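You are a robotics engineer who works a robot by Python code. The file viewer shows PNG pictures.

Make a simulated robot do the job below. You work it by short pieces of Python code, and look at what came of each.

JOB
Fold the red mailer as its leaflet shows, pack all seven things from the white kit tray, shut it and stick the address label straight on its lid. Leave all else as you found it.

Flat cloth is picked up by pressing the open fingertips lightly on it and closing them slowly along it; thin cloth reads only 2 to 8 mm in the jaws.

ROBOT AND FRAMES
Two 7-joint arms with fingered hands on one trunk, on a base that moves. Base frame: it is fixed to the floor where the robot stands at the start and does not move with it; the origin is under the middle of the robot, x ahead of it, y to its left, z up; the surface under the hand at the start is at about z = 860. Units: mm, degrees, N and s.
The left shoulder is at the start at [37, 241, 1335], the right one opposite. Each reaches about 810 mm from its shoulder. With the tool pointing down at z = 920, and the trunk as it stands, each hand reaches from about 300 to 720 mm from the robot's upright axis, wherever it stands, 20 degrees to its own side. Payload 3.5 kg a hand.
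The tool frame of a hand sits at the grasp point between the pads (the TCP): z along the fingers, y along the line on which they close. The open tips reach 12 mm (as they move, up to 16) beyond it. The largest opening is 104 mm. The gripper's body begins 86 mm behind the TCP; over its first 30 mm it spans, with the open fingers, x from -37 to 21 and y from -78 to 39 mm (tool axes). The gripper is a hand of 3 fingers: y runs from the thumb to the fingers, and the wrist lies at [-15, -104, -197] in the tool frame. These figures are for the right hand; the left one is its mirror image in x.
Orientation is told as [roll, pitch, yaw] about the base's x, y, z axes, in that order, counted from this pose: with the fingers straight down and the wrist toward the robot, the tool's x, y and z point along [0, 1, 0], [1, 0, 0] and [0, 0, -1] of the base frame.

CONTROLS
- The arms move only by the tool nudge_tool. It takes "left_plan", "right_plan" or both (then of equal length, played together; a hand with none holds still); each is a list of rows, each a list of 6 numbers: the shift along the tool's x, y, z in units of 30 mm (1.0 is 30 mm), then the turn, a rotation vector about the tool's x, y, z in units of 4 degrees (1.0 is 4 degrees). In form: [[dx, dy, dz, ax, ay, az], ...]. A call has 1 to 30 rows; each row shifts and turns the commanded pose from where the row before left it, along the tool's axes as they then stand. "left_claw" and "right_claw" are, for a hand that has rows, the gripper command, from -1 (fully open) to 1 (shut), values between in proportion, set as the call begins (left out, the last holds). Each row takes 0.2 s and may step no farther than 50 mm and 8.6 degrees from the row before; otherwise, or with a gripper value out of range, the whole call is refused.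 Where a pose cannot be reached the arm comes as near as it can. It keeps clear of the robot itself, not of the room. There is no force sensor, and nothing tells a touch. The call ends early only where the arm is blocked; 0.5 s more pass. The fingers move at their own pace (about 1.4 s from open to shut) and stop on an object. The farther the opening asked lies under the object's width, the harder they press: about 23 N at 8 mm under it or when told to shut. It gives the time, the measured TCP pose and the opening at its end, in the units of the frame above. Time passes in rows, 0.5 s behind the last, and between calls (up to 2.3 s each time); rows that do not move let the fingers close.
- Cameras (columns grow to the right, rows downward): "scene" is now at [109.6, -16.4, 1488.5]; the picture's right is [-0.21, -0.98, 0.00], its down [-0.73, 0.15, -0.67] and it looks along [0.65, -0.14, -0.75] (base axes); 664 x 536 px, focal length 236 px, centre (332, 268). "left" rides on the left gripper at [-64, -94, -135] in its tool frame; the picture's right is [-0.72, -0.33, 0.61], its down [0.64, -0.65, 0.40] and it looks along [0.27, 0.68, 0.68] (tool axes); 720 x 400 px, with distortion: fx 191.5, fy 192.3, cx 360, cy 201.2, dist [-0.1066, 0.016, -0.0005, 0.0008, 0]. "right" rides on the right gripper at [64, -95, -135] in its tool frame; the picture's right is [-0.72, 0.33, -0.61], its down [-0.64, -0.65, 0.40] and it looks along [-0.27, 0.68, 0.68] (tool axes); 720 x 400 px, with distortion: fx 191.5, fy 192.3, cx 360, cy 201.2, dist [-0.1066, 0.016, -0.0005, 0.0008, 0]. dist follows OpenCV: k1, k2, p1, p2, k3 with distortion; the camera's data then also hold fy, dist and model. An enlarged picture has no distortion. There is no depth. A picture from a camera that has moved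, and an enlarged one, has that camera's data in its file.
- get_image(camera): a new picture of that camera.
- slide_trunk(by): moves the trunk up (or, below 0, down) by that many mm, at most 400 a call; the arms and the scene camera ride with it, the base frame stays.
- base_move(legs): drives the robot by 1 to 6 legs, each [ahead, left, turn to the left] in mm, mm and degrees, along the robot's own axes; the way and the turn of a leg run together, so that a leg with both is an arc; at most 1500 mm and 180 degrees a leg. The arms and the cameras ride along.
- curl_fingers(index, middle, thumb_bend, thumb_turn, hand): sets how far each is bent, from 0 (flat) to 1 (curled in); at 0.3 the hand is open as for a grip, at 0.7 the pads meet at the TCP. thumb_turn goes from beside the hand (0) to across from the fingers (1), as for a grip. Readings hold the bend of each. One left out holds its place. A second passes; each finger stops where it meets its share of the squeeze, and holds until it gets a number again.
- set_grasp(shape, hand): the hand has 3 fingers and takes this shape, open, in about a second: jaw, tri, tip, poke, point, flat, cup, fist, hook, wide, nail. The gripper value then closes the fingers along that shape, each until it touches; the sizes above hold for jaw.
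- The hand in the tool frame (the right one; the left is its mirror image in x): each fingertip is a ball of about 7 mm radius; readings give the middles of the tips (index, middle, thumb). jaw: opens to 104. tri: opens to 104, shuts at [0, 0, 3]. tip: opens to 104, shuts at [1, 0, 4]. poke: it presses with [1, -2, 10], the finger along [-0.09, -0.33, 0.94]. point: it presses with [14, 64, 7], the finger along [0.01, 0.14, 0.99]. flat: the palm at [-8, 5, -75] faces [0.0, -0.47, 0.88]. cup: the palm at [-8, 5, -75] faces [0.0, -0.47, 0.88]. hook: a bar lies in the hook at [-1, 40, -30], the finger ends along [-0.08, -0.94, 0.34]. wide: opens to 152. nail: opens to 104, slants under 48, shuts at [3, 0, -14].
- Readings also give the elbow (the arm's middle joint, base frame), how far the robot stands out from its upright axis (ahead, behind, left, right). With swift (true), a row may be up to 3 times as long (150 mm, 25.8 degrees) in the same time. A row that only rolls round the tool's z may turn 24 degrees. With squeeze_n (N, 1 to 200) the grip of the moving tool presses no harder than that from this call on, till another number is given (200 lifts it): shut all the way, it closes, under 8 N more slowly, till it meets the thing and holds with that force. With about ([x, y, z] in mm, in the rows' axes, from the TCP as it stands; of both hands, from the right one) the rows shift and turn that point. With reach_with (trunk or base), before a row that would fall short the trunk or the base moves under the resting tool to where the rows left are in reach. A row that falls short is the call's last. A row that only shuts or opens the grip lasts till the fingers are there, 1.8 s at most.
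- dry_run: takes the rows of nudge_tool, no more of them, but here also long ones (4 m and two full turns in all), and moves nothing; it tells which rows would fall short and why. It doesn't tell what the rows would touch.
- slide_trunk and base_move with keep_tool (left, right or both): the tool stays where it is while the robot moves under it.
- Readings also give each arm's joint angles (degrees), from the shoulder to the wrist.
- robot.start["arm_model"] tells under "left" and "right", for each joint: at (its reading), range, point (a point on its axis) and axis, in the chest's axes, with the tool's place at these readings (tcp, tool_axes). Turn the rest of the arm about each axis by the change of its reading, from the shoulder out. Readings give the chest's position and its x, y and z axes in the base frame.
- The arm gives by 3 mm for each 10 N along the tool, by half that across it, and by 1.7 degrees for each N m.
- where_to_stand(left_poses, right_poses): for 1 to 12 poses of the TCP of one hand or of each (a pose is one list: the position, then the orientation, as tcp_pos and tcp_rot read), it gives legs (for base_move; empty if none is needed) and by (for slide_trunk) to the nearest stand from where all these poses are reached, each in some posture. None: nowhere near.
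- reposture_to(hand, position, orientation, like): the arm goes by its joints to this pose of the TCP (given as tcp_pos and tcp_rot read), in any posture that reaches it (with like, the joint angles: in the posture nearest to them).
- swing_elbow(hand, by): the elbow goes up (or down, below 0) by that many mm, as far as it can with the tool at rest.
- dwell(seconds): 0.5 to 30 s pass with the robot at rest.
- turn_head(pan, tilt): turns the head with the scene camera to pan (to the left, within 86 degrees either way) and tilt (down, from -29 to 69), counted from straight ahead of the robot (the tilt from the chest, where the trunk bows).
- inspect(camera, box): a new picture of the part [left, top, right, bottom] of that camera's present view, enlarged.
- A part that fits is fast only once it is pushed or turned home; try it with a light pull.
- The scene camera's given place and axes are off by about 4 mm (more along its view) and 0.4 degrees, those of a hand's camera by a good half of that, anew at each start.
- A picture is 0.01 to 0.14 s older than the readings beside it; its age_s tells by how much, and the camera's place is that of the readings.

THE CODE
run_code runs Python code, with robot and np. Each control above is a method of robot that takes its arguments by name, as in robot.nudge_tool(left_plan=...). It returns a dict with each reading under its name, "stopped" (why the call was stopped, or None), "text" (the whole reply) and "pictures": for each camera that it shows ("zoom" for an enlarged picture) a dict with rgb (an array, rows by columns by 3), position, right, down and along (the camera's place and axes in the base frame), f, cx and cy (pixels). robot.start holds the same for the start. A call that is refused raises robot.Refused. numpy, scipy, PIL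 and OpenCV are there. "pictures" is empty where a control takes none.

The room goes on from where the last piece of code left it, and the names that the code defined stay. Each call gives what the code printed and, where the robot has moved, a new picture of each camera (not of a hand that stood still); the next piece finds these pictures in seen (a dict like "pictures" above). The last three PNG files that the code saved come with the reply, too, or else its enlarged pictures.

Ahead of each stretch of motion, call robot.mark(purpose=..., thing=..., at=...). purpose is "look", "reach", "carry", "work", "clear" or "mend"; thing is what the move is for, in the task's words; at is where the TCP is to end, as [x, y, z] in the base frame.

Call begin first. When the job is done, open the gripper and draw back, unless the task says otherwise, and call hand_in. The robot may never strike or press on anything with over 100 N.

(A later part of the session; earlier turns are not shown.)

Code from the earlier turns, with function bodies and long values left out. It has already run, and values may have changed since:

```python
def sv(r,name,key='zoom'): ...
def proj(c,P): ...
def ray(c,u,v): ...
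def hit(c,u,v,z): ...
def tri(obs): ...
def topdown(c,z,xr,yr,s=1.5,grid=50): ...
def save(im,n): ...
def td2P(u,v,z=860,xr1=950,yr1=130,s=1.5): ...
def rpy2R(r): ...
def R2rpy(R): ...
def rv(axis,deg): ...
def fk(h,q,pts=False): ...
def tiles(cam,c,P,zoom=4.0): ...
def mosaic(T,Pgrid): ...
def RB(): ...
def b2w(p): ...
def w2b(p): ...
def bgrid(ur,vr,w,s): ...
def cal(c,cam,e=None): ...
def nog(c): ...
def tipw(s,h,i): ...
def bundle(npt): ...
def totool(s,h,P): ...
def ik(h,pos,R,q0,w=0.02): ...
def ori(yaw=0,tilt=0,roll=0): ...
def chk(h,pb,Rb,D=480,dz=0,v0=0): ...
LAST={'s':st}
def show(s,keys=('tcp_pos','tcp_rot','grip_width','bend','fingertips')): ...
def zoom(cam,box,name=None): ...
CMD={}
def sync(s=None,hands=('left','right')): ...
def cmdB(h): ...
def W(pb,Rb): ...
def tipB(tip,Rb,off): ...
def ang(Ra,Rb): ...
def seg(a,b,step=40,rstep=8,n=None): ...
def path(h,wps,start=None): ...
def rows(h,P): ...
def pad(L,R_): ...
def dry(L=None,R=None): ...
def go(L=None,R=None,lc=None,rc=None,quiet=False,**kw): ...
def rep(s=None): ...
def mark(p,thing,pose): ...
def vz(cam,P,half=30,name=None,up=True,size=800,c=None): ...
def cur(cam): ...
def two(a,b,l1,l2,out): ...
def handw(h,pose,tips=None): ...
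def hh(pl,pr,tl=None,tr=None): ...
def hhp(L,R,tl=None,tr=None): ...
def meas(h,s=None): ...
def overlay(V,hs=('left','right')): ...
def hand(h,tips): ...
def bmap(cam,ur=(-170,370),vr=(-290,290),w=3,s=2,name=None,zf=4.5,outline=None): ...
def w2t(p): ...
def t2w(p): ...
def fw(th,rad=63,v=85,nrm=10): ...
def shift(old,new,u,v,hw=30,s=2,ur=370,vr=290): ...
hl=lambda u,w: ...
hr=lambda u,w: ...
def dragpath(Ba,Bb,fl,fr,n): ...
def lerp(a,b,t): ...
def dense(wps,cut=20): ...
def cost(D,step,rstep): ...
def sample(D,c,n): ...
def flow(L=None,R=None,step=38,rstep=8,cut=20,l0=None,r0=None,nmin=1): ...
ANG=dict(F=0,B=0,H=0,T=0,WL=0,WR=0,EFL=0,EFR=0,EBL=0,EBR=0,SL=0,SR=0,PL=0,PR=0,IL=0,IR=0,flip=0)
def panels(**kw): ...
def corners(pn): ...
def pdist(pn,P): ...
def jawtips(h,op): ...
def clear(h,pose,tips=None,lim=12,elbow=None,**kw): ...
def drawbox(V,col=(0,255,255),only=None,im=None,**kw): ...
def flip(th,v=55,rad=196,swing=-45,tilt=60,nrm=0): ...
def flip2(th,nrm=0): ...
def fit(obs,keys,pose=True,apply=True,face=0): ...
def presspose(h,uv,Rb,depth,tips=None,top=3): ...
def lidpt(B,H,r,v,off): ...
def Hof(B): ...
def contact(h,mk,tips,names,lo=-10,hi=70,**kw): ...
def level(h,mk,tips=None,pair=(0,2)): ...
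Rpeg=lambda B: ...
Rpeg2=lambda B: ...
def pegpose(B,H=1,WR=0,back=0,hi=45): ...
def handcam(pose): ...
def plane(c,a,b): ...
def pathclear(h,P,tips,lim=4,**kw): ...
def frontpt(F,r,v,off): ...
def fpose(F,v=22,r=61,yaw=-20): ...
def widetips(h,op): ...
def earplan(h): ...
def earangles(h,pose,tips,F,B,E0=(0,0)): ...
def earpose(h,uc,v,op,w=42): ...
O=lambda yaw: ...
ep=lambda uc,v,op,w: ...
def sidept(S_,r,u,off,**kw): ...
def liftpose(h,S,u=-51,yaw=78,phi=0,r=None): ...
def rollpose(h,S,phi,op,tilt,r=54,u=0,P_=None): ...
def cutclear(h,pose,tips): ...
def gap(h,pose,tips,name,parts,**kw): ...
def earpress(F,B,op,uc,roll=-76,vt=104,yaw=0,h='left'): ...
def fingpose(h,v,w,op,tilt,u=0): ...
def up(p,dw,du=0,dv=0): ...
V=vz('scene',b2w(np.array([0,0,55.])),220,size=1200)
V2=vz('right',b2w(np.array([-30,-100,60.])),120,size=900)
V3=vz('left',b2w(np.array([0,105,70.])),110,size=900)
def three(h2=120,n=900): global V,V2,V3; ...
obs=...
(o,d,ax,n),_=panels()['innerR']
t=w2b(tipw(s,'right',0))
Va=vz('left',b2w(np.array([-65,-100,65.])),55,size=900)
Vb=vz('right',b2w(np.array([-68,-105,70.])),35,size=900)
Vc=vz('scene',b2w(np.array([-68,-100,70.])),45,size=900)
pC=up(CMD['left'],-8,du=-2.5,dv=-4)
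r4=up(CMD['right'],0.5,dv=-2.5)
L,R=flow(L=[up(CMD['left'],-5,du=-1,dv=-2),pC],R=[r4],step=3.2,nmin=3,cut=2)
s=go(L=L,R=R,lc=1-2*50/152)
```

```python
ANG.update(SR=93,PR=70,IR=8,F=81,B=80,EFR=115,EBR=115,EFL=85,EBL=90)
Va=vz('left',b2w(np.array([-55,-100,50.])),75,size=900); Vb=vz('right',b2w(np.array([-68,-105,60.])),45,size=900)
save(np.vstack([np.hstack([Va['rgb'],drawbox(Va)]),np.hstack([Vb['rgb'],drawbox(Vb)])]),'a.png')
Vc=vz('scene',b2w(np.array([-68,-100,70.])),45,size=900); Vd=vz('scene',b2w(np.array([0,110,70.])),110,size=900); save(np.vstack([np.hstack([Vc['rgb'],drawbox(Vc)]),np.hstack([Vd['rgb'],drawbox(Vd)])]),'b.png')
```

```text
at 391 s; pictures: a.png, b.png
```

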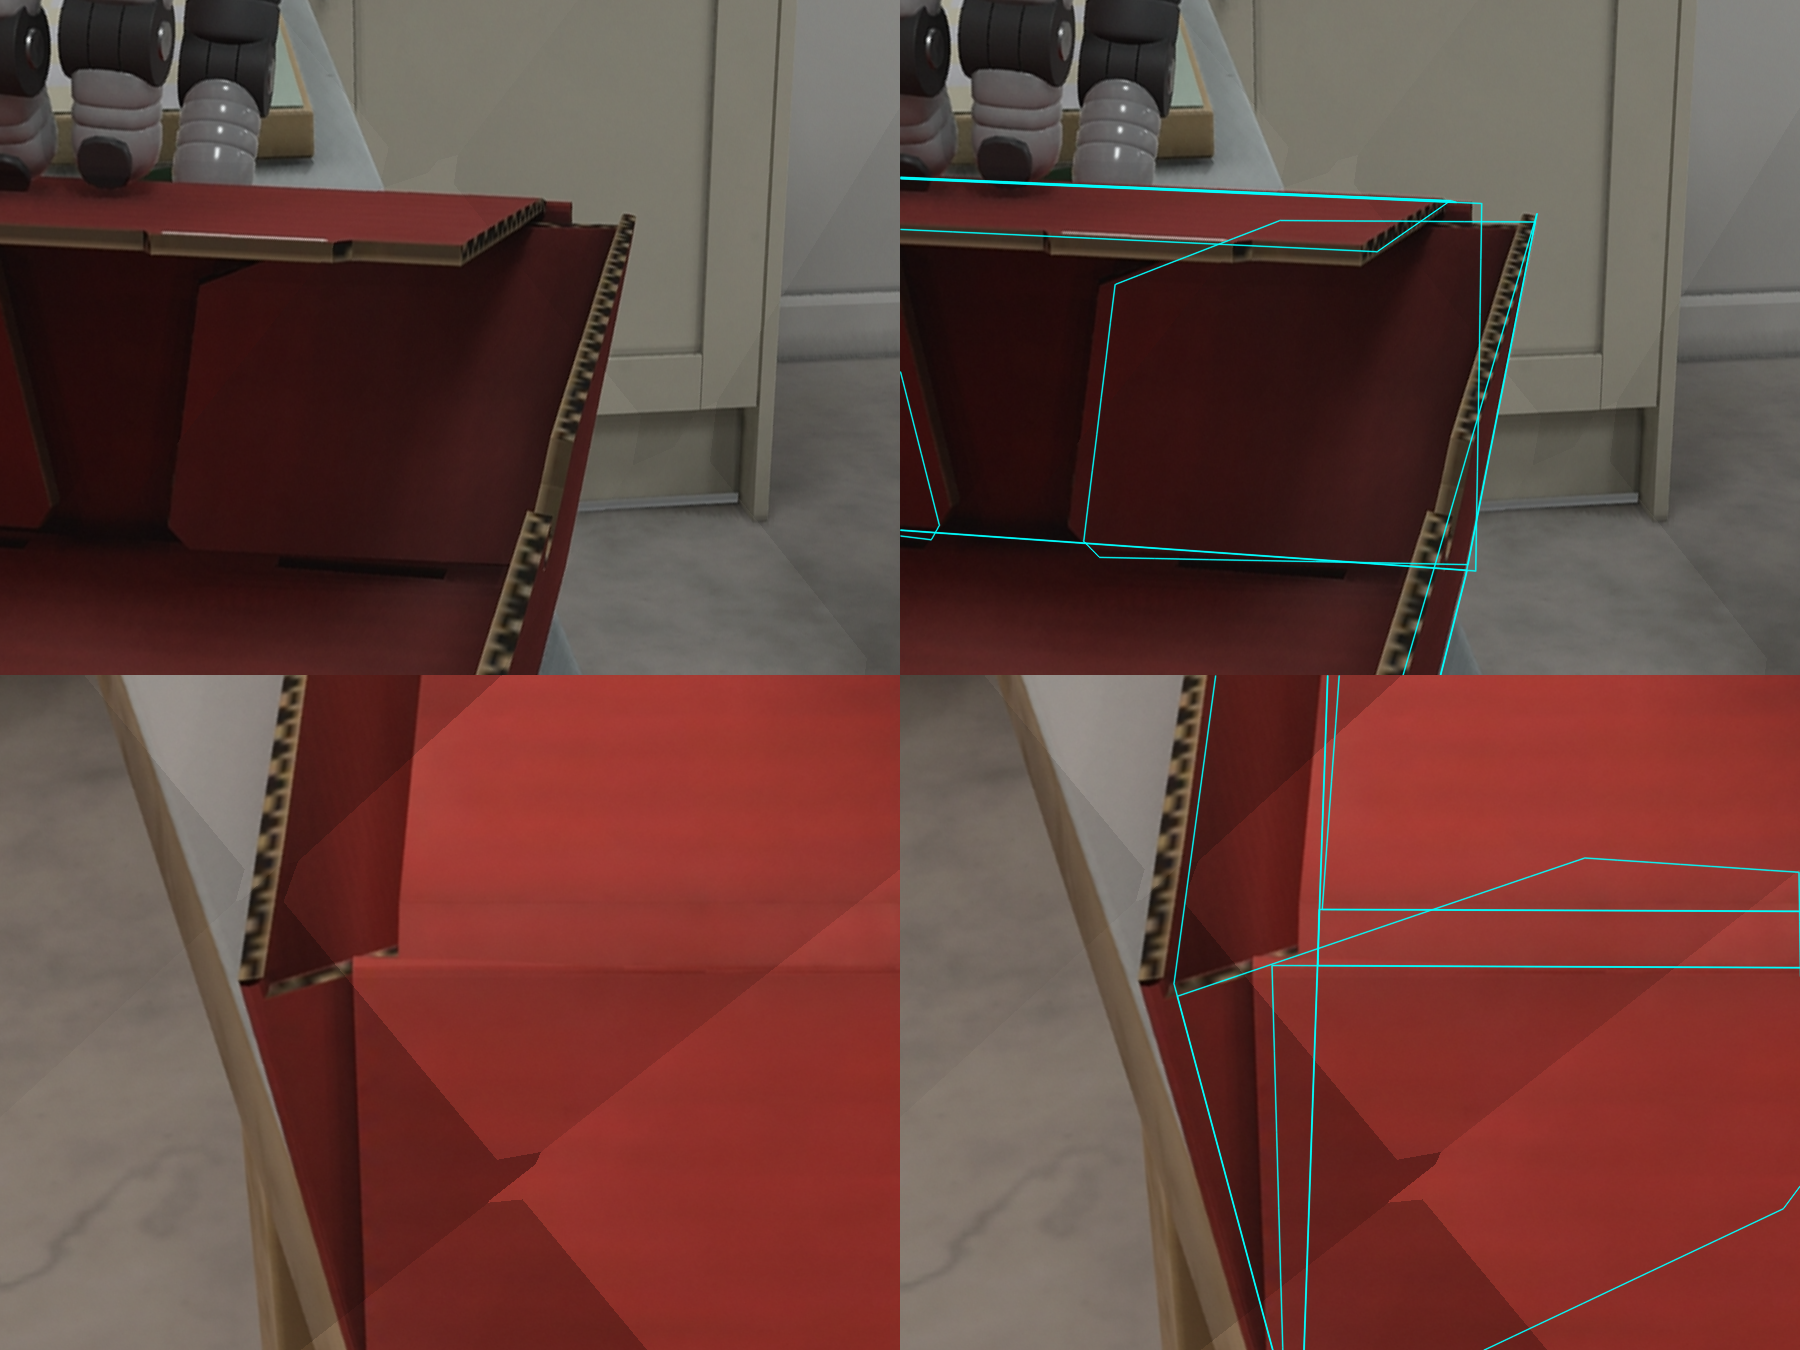

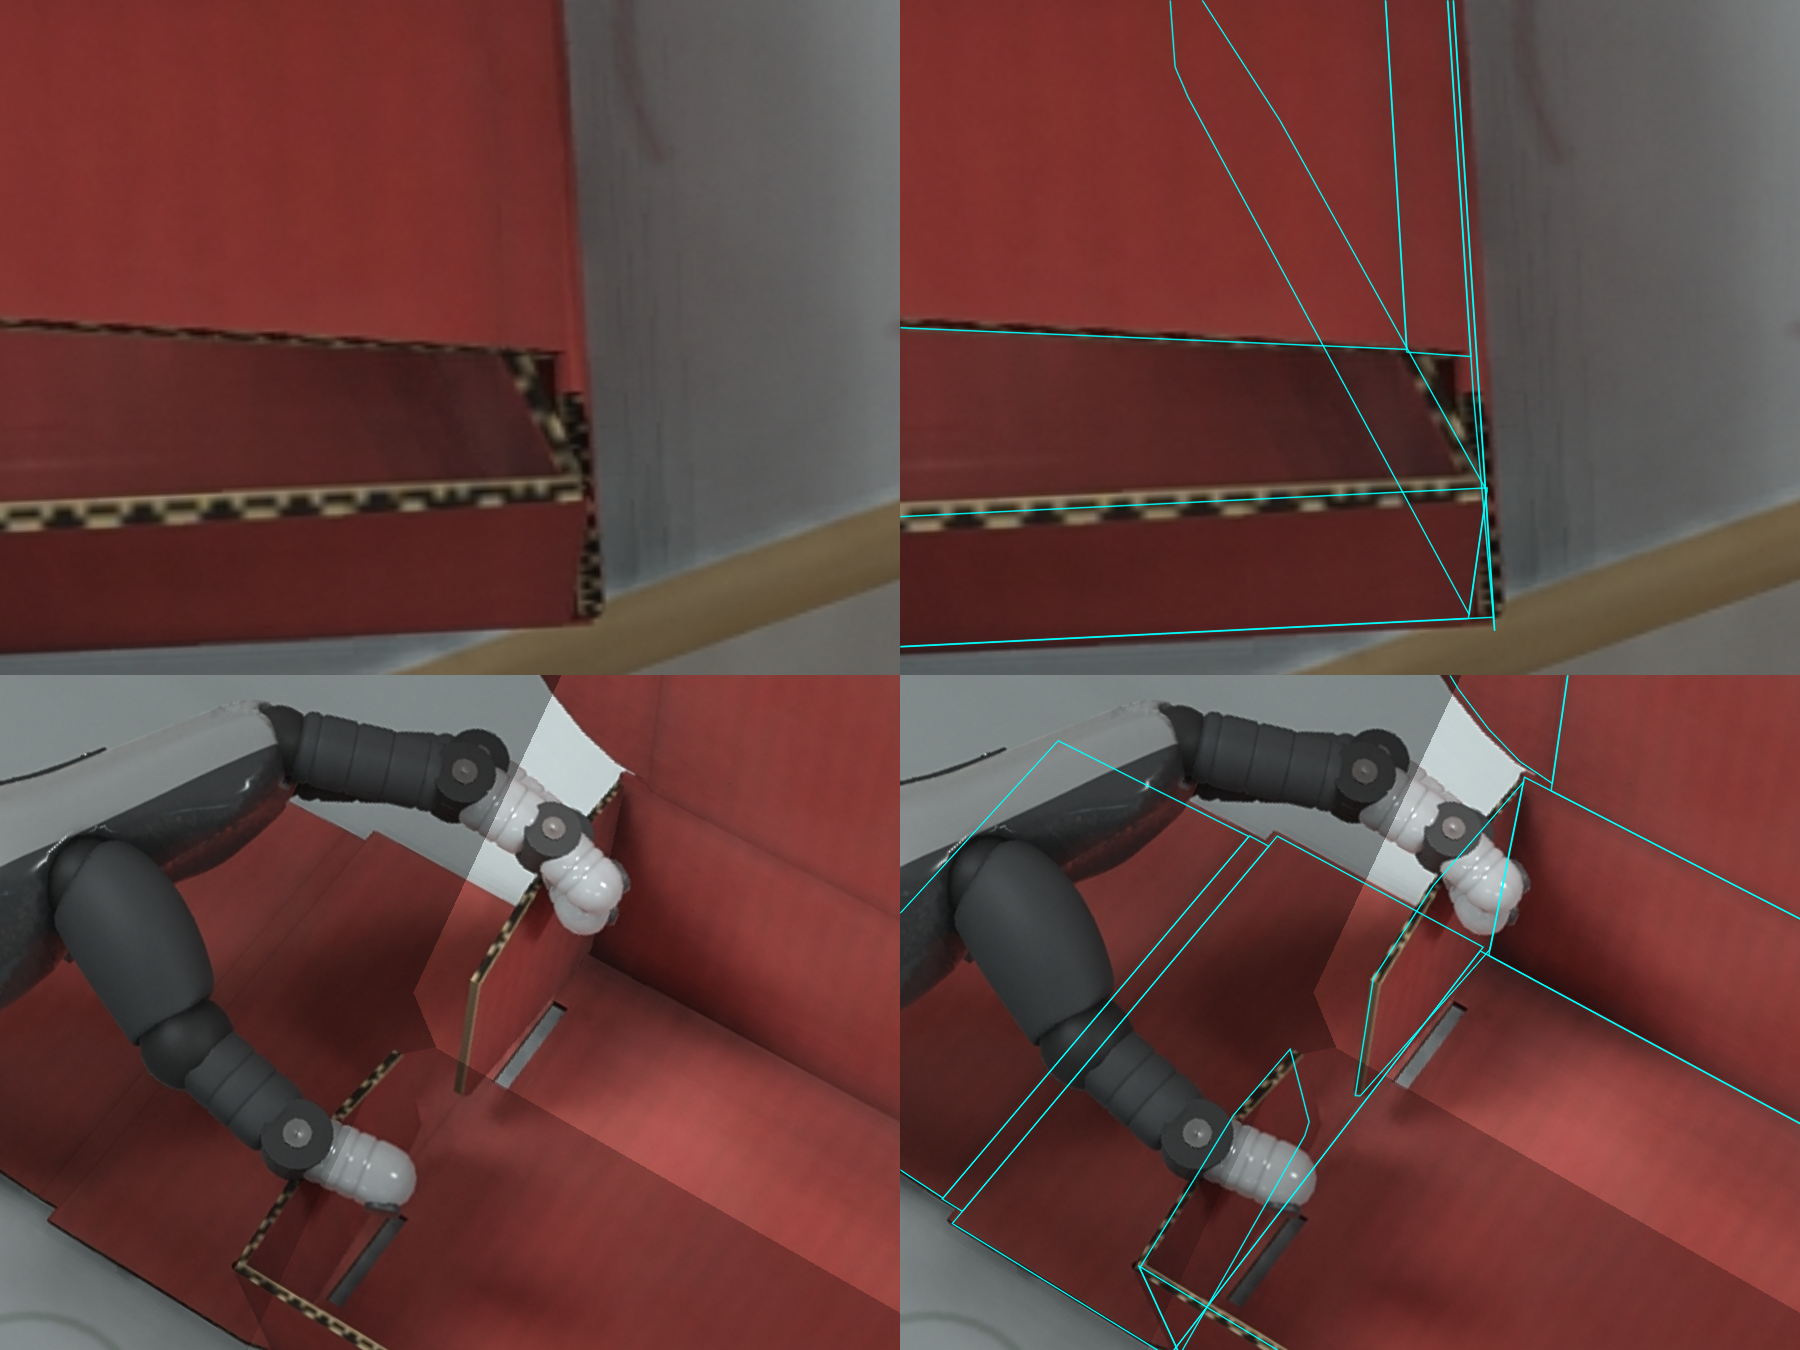

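```python
r5=up(CMD['right'],-1.5,dv=-6)
_,R=flow(R=[r5],step=2.5,nmin=3)
mark('work','right side wall of the mailer',r5)
s=go(R=R+[R[-1]]*2)
ANG.update(SR=90,EFR=100,EBR=100)
three()
```

```text
t 392.1 stopped None
L B [ -3.7 100.   78.1] rpy [-76.1  -6.8   0. ] err [1.8 1.9 6.2] [-0.1 -0.1 -0.1] w 75.9 wide [0.41, 0.41, 0.39, 0.99] q [ 24  37 -52  70 -21  40 131]
   tips [[-5.8, 45.5, 4.0], [11.7, 44.7, 3.8], [-0.1, -45.6, 3.4]] B [[41.0, 94.8, 88.1], [42.2, 99.2, 71.2], [-48.8, 96.7, 72.0]]
R B [  -0.5 -124.8   78.3] rpy [ -0.1 -19.2  90.2] err [ 0.2 -0.8  1.6] [ 0.2 -0.1  0.1] w 62.8 wide [0.46, 0.45, 0.46, 1.0] q [  69   51 -106   99  -38   19   93]
   tips [[5.6, 39.4, 3.7], [-10.9, 39.4, 4.4], [-0.4, -39.3, 2.7]] B [[-6.3, -86.4, 87.8], [10.2, -86.1, 87.1], [0.0, -161.0, 62.8]]
at 392 s; pictures: scene, right, a.png, b.png, c.png
```

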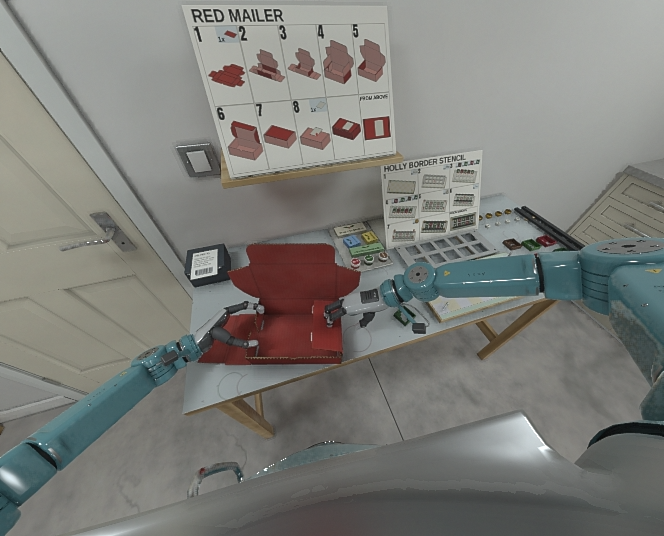

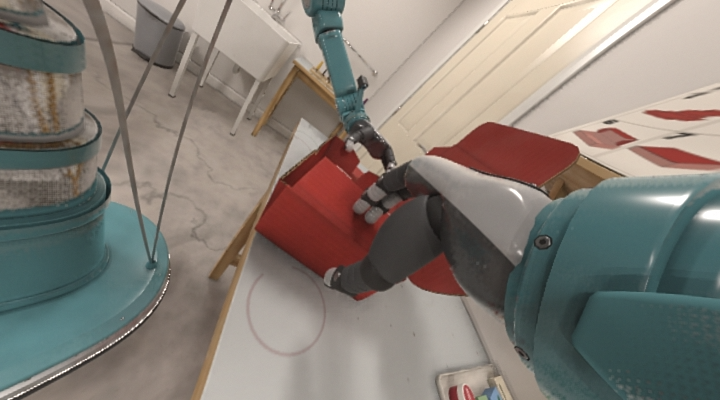

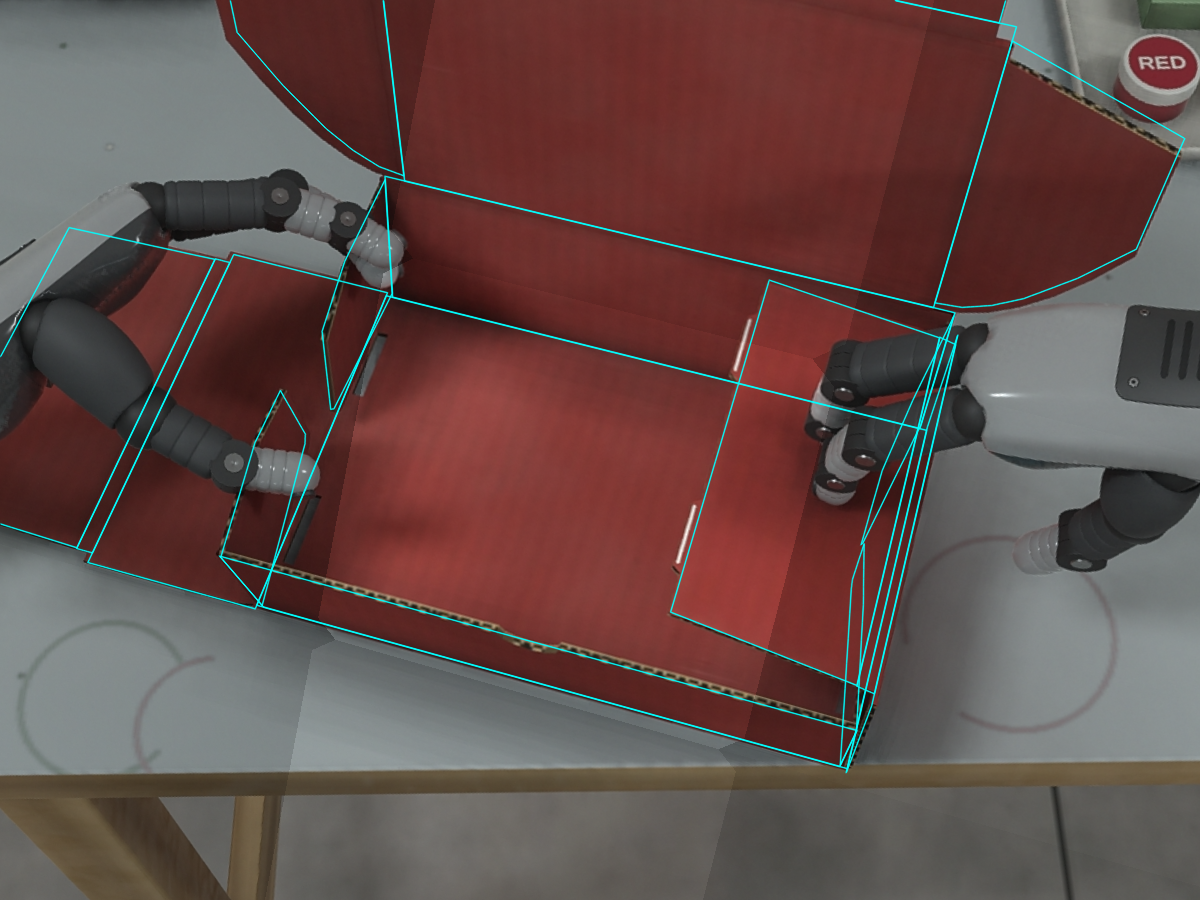

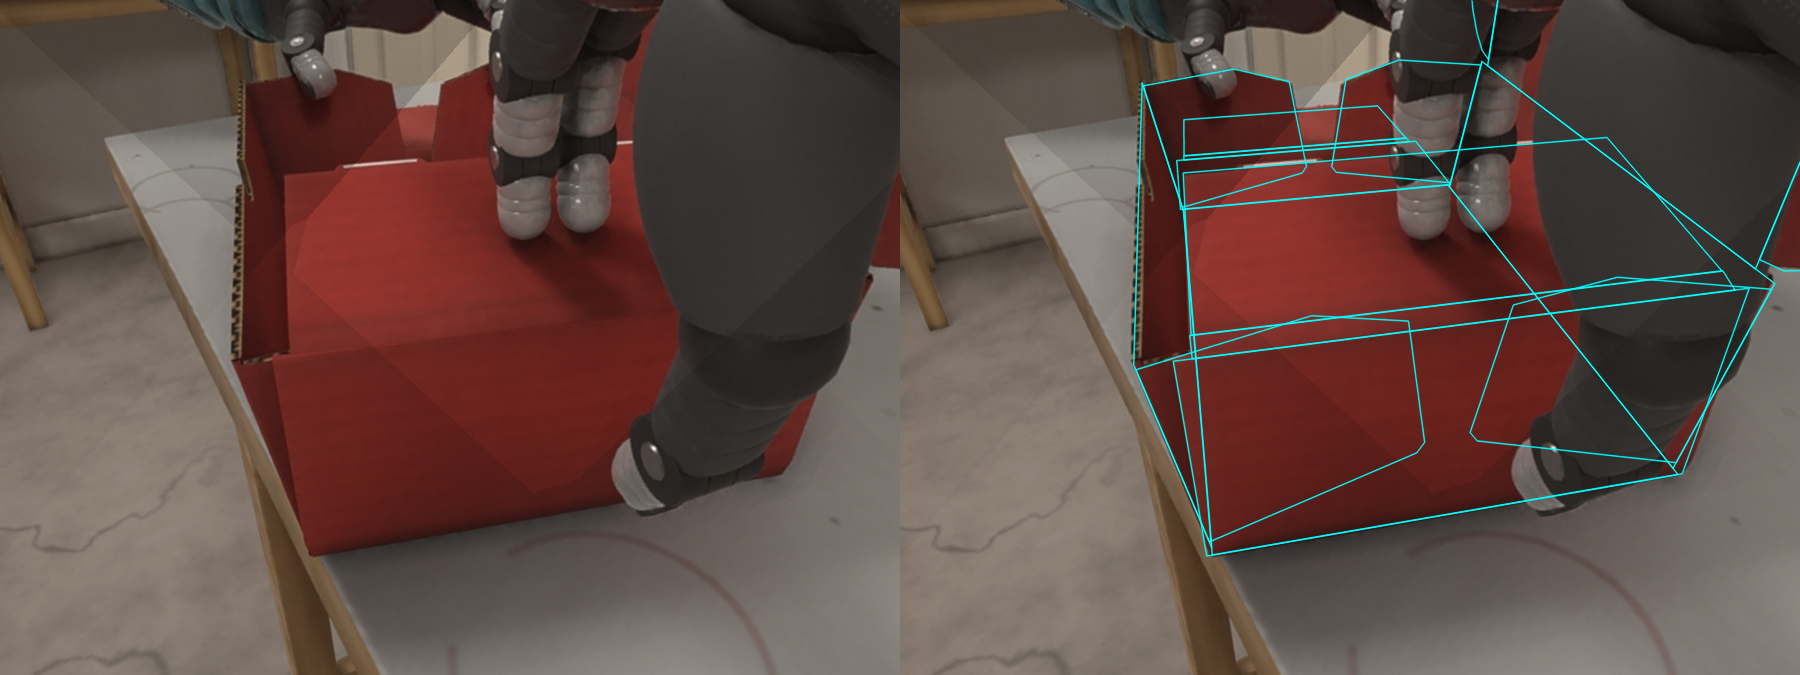

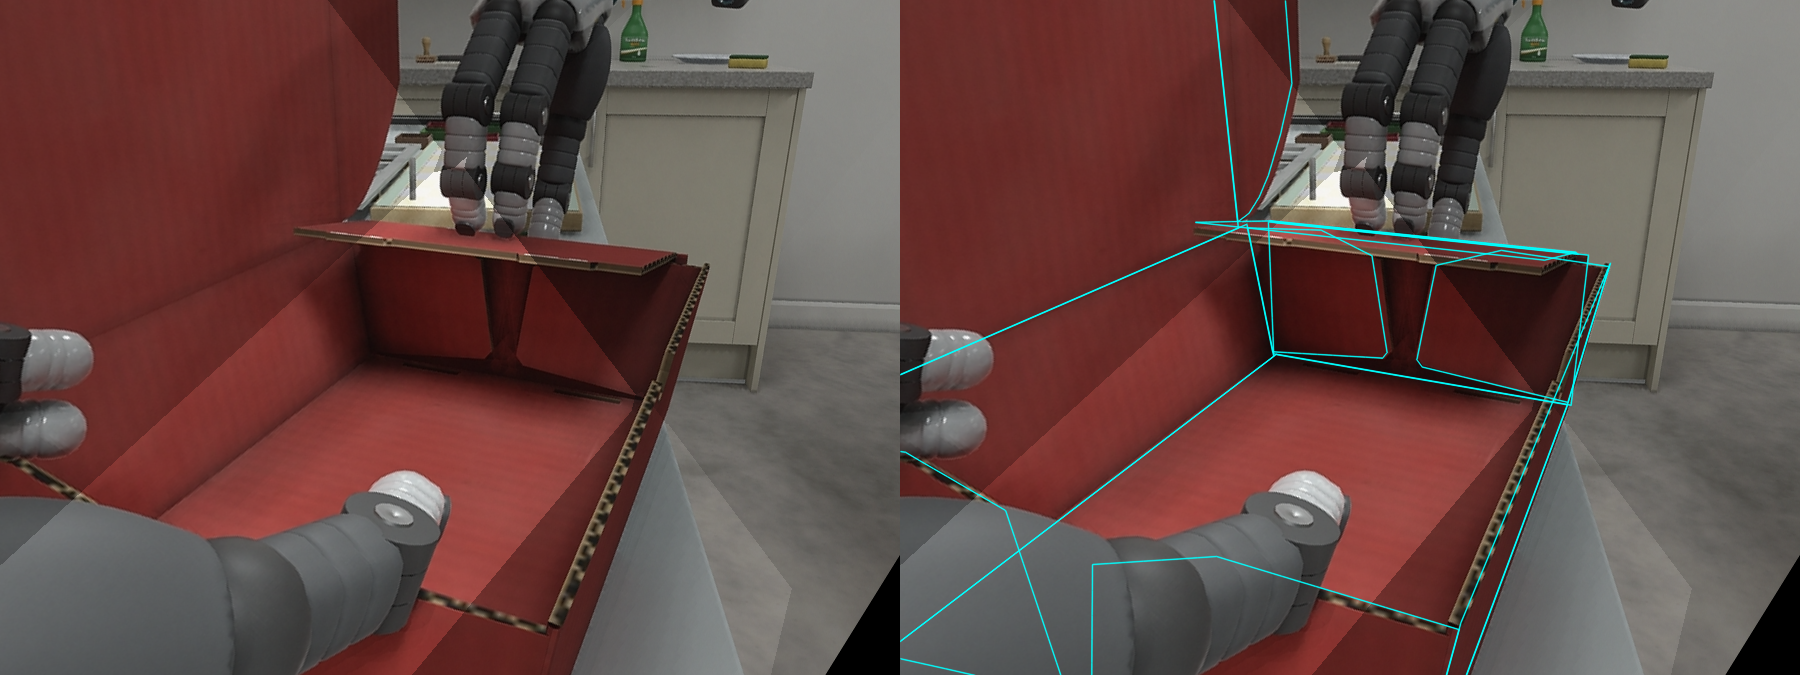

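```python
mark('work','ears of the mailer, to stand the front and back walls up',CMD['left'])
s=robot.curl_fingers(index=.53,middle=.53,thumb_bend=.53,hand='left'); LAST['s']=s; rep()
ANG.update(F=90,B=90,EFR=92,EBR=92)
three()
```

```text
t 393.5 stopped None
L B [-4.  99.9 75.5] rpy [-76.1  -6.8   0. ] err [1.5 1.7 3.6] [-0.1 -0.1 -0.1] w 54.8 fingers [0.53, 0.45, 0.45, 0.98] q [ 24  37 -52  70 -21  40 131]
   tips [[-5.8, 29.9, 3.0], [10.6, 39.3, 5.2], [-1.9, -39.9, 3.1]] B [[25.1, 95.6, 83.9], [36.4, 97.4, 68.7], [-43.8, 96.4, 71.9]]
R B [  -0.5 -124.9   78. ] rpy [ -0.1 -19.2  90.2] err [ 0.2 -0.8  1.3] [ 0.2 -0.1  0.1] w 62.1 wide [0.46, 0.47, 0.46, 1.0] q [  69   51 -106   99  -38   19   93]
   tips [[5.6, 39.4, 3.7], [-10.7, 36.6, 4.2], [-0.4, -39.3, 2.7]] B [[-6.2, -86.5, 87.5], [10.1, -88.9, 86.1], [0.1, -161.1, 62.5]]
at 394 s; pictures: scene, left, a.png, b.png, c.png
```

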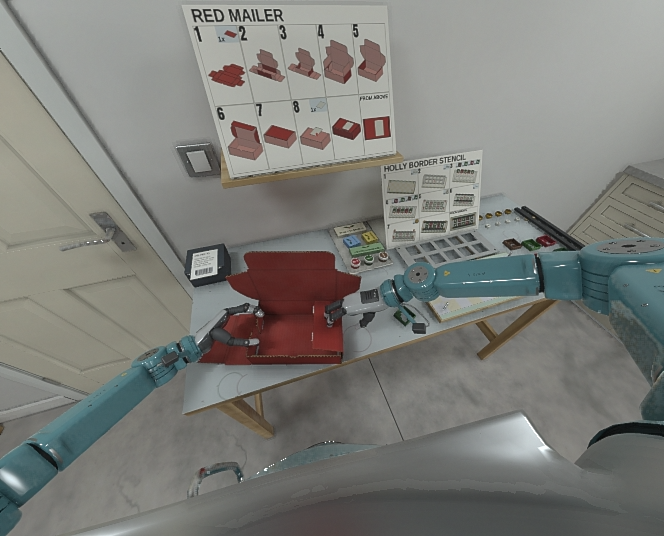

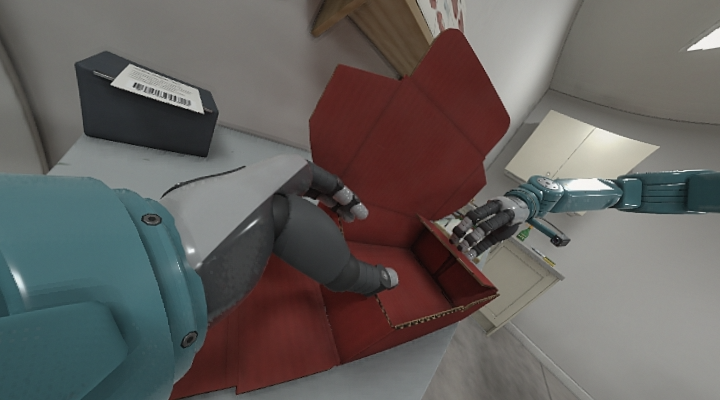

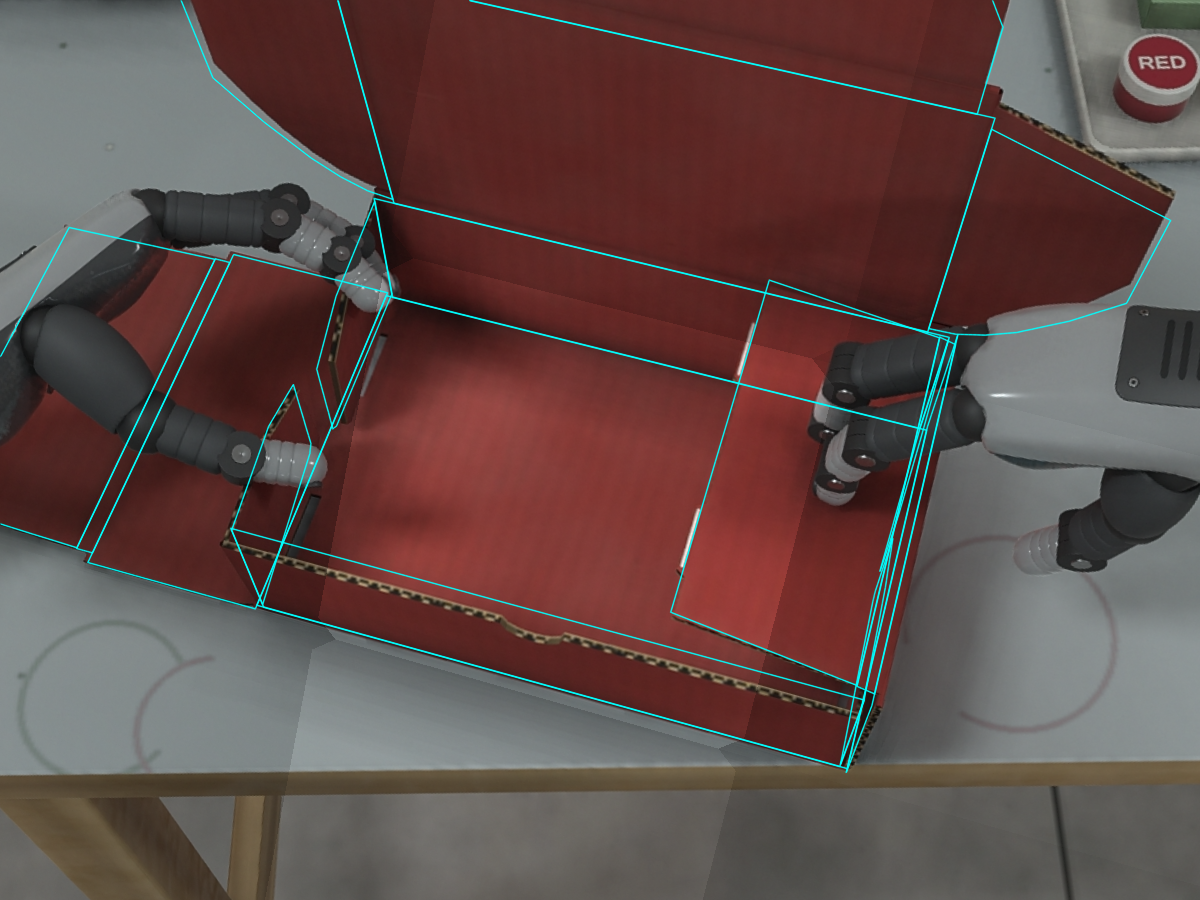

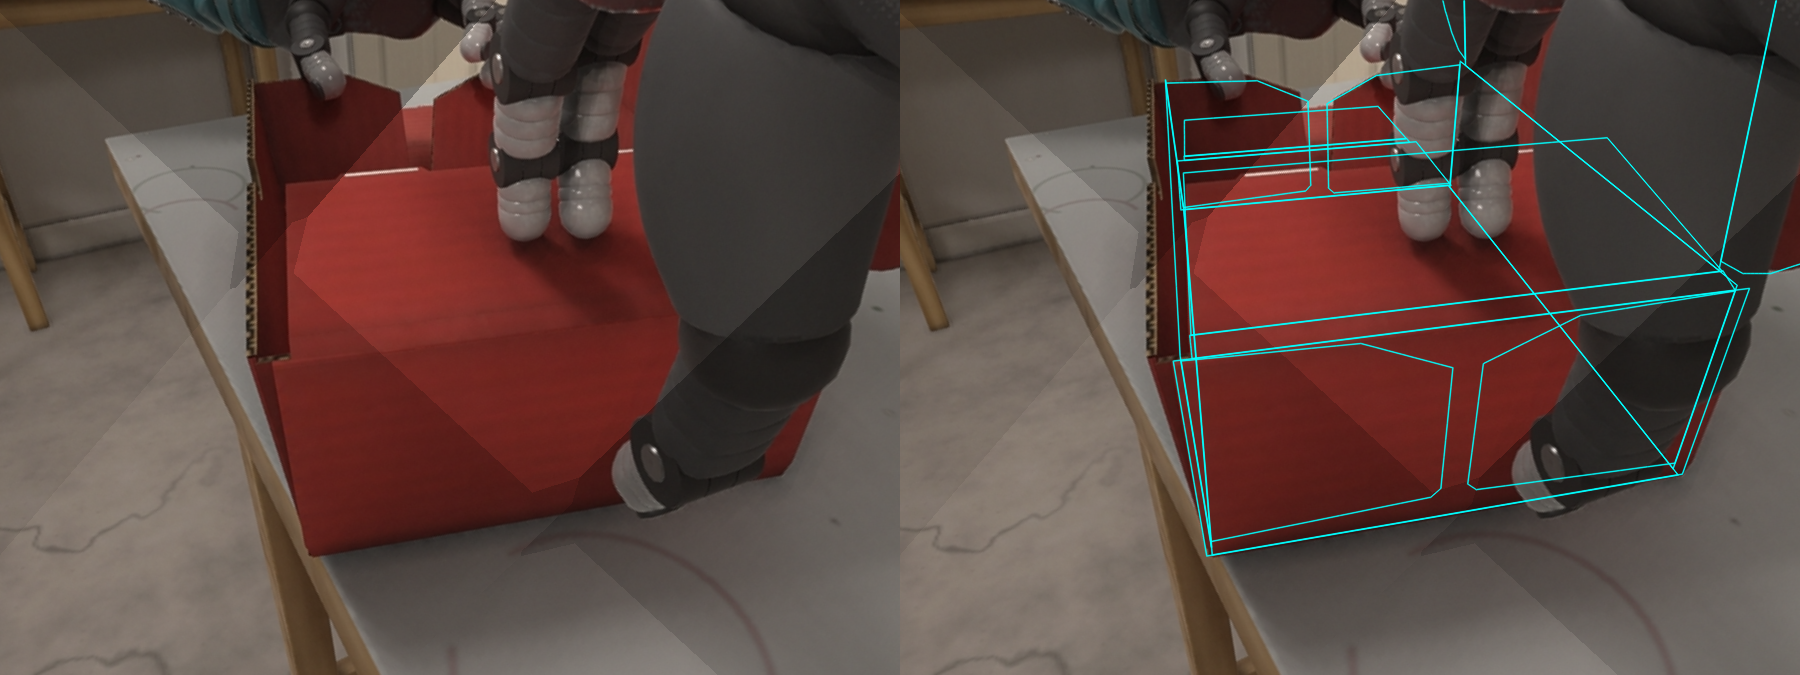

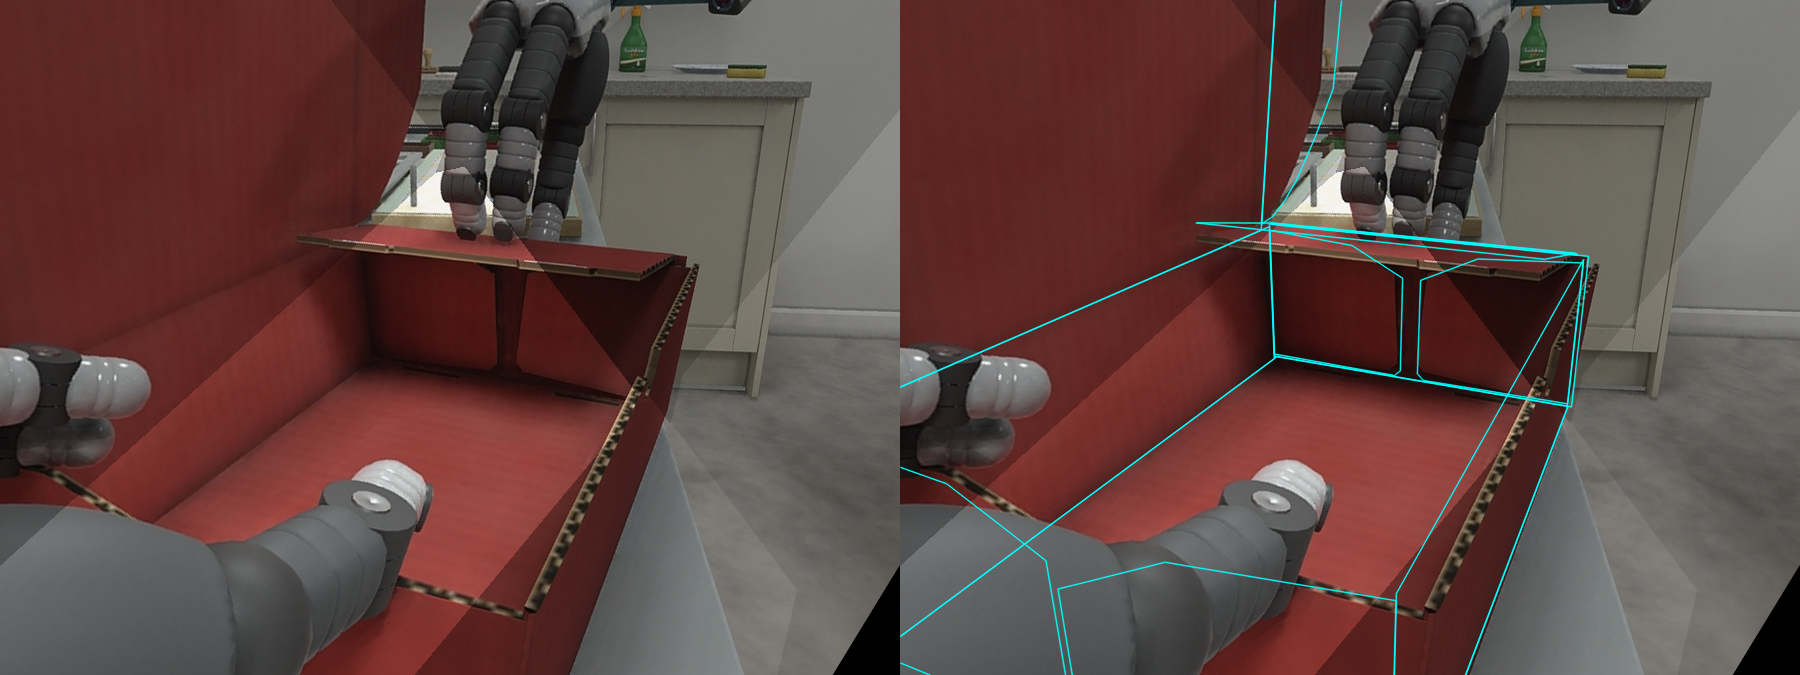

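```python
ANG.update(F=87,B=87,SR=89,PR=70,IR=12)
wp=[fingpose('right',66,80,62,17,u=1),fingpose('right',54.5,66,62,14,u=1),fingpose('right',52.5,54,62,11,u=1)]
_,R=flow(R=wp,step=10,cut=8)
tp=widetips('right',62)
for p in R: print(w2b(p[0]).round(1),w2b(p[0]+p[1]@tp[2]).round(1),{k:v for k,v in clear('right',p,tp,lim=12,SR=90).items() if not k.startswith('inner')})
dry(R=R)
mark('work','right inner side panel',R[-1])
s=go(R=R)
ANG.update(SR=90,PR=80,IR=36)
three()
```

```text
[  -1.  -115.    75.1] [  -1.  -150.5   59.8] {}
[  -1.3 -106.1   72.7] [  -1.2 -141.9   58.1] {}
[ -1.3 -98.8  67.3] [  -1.3 -134.9   53.7] {'outerR:thumbtip': 9.3}
[ -1.4 -93.3  60. ] [  -1.4 -129.9   47.5] {'earFR:thumbtip': 10.3, 'earBR:thumbtip': 11.2, 'outerR:thumbtip': 4.3}
[ -1.4 -91.2  51.1] [  -1.4 -128.3   40.3] {'earFR:thumbtip': 8.6, 'earBR:thumbtip': 9.5, 'outerR:thumb': 10.0, 'outerR:thumbtip': 2.7, 'spineR:thumb': 11.0}
every row is in reach
right fingertips at the last pose, as now bent (base frame): [[475.0, -209.0, 914.0], [490.0, -218.0, 913.0], [450.0, -282.0, 900.0]]
t 395.0 stopped None
L B [-3.8 99.7 75.4] rpy [-75.9  -6.9   0. ] err [1.6 1.6 3.5] [ 0.1 -0.2 -0.1] w 54.8 fingers [0.53, 0.45, 0.45, 0.98] q [ 24  37 -52  70 -21  40 131]
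   tips [[-5.8, 29.9, 3.0], [9.1, 38.9, 5.0], [-1.9, -39.9, 3.1]] B [[25.2, 95.4, 83.9], [36.0, 97.1, 70.1], [-43.6, 96.2, 71.7]]
R B [ -1.9 -92.8  49.4] rpy [ -0.2 -11.3  90.2] err [-0.6 -1.7 -1.7] [ 0.3 -0.2  0.2] w 62.8 wide [0.46, 0.45, 0.46, 1.0] q [  80   39 -123   97  -41    9  106]
   tips [[6.2, 37.9, 3.5], [-11.1, 40.0, 3.4], [-0.4, -39.3, 2.7]] B [[-8.3, -55.0, 53.4], [9.0, -52.9, 53.9], [-1.4, -130.9, 39.1]]
at 395 s; pictures: scene, right, a.png, b.png, c.png
```

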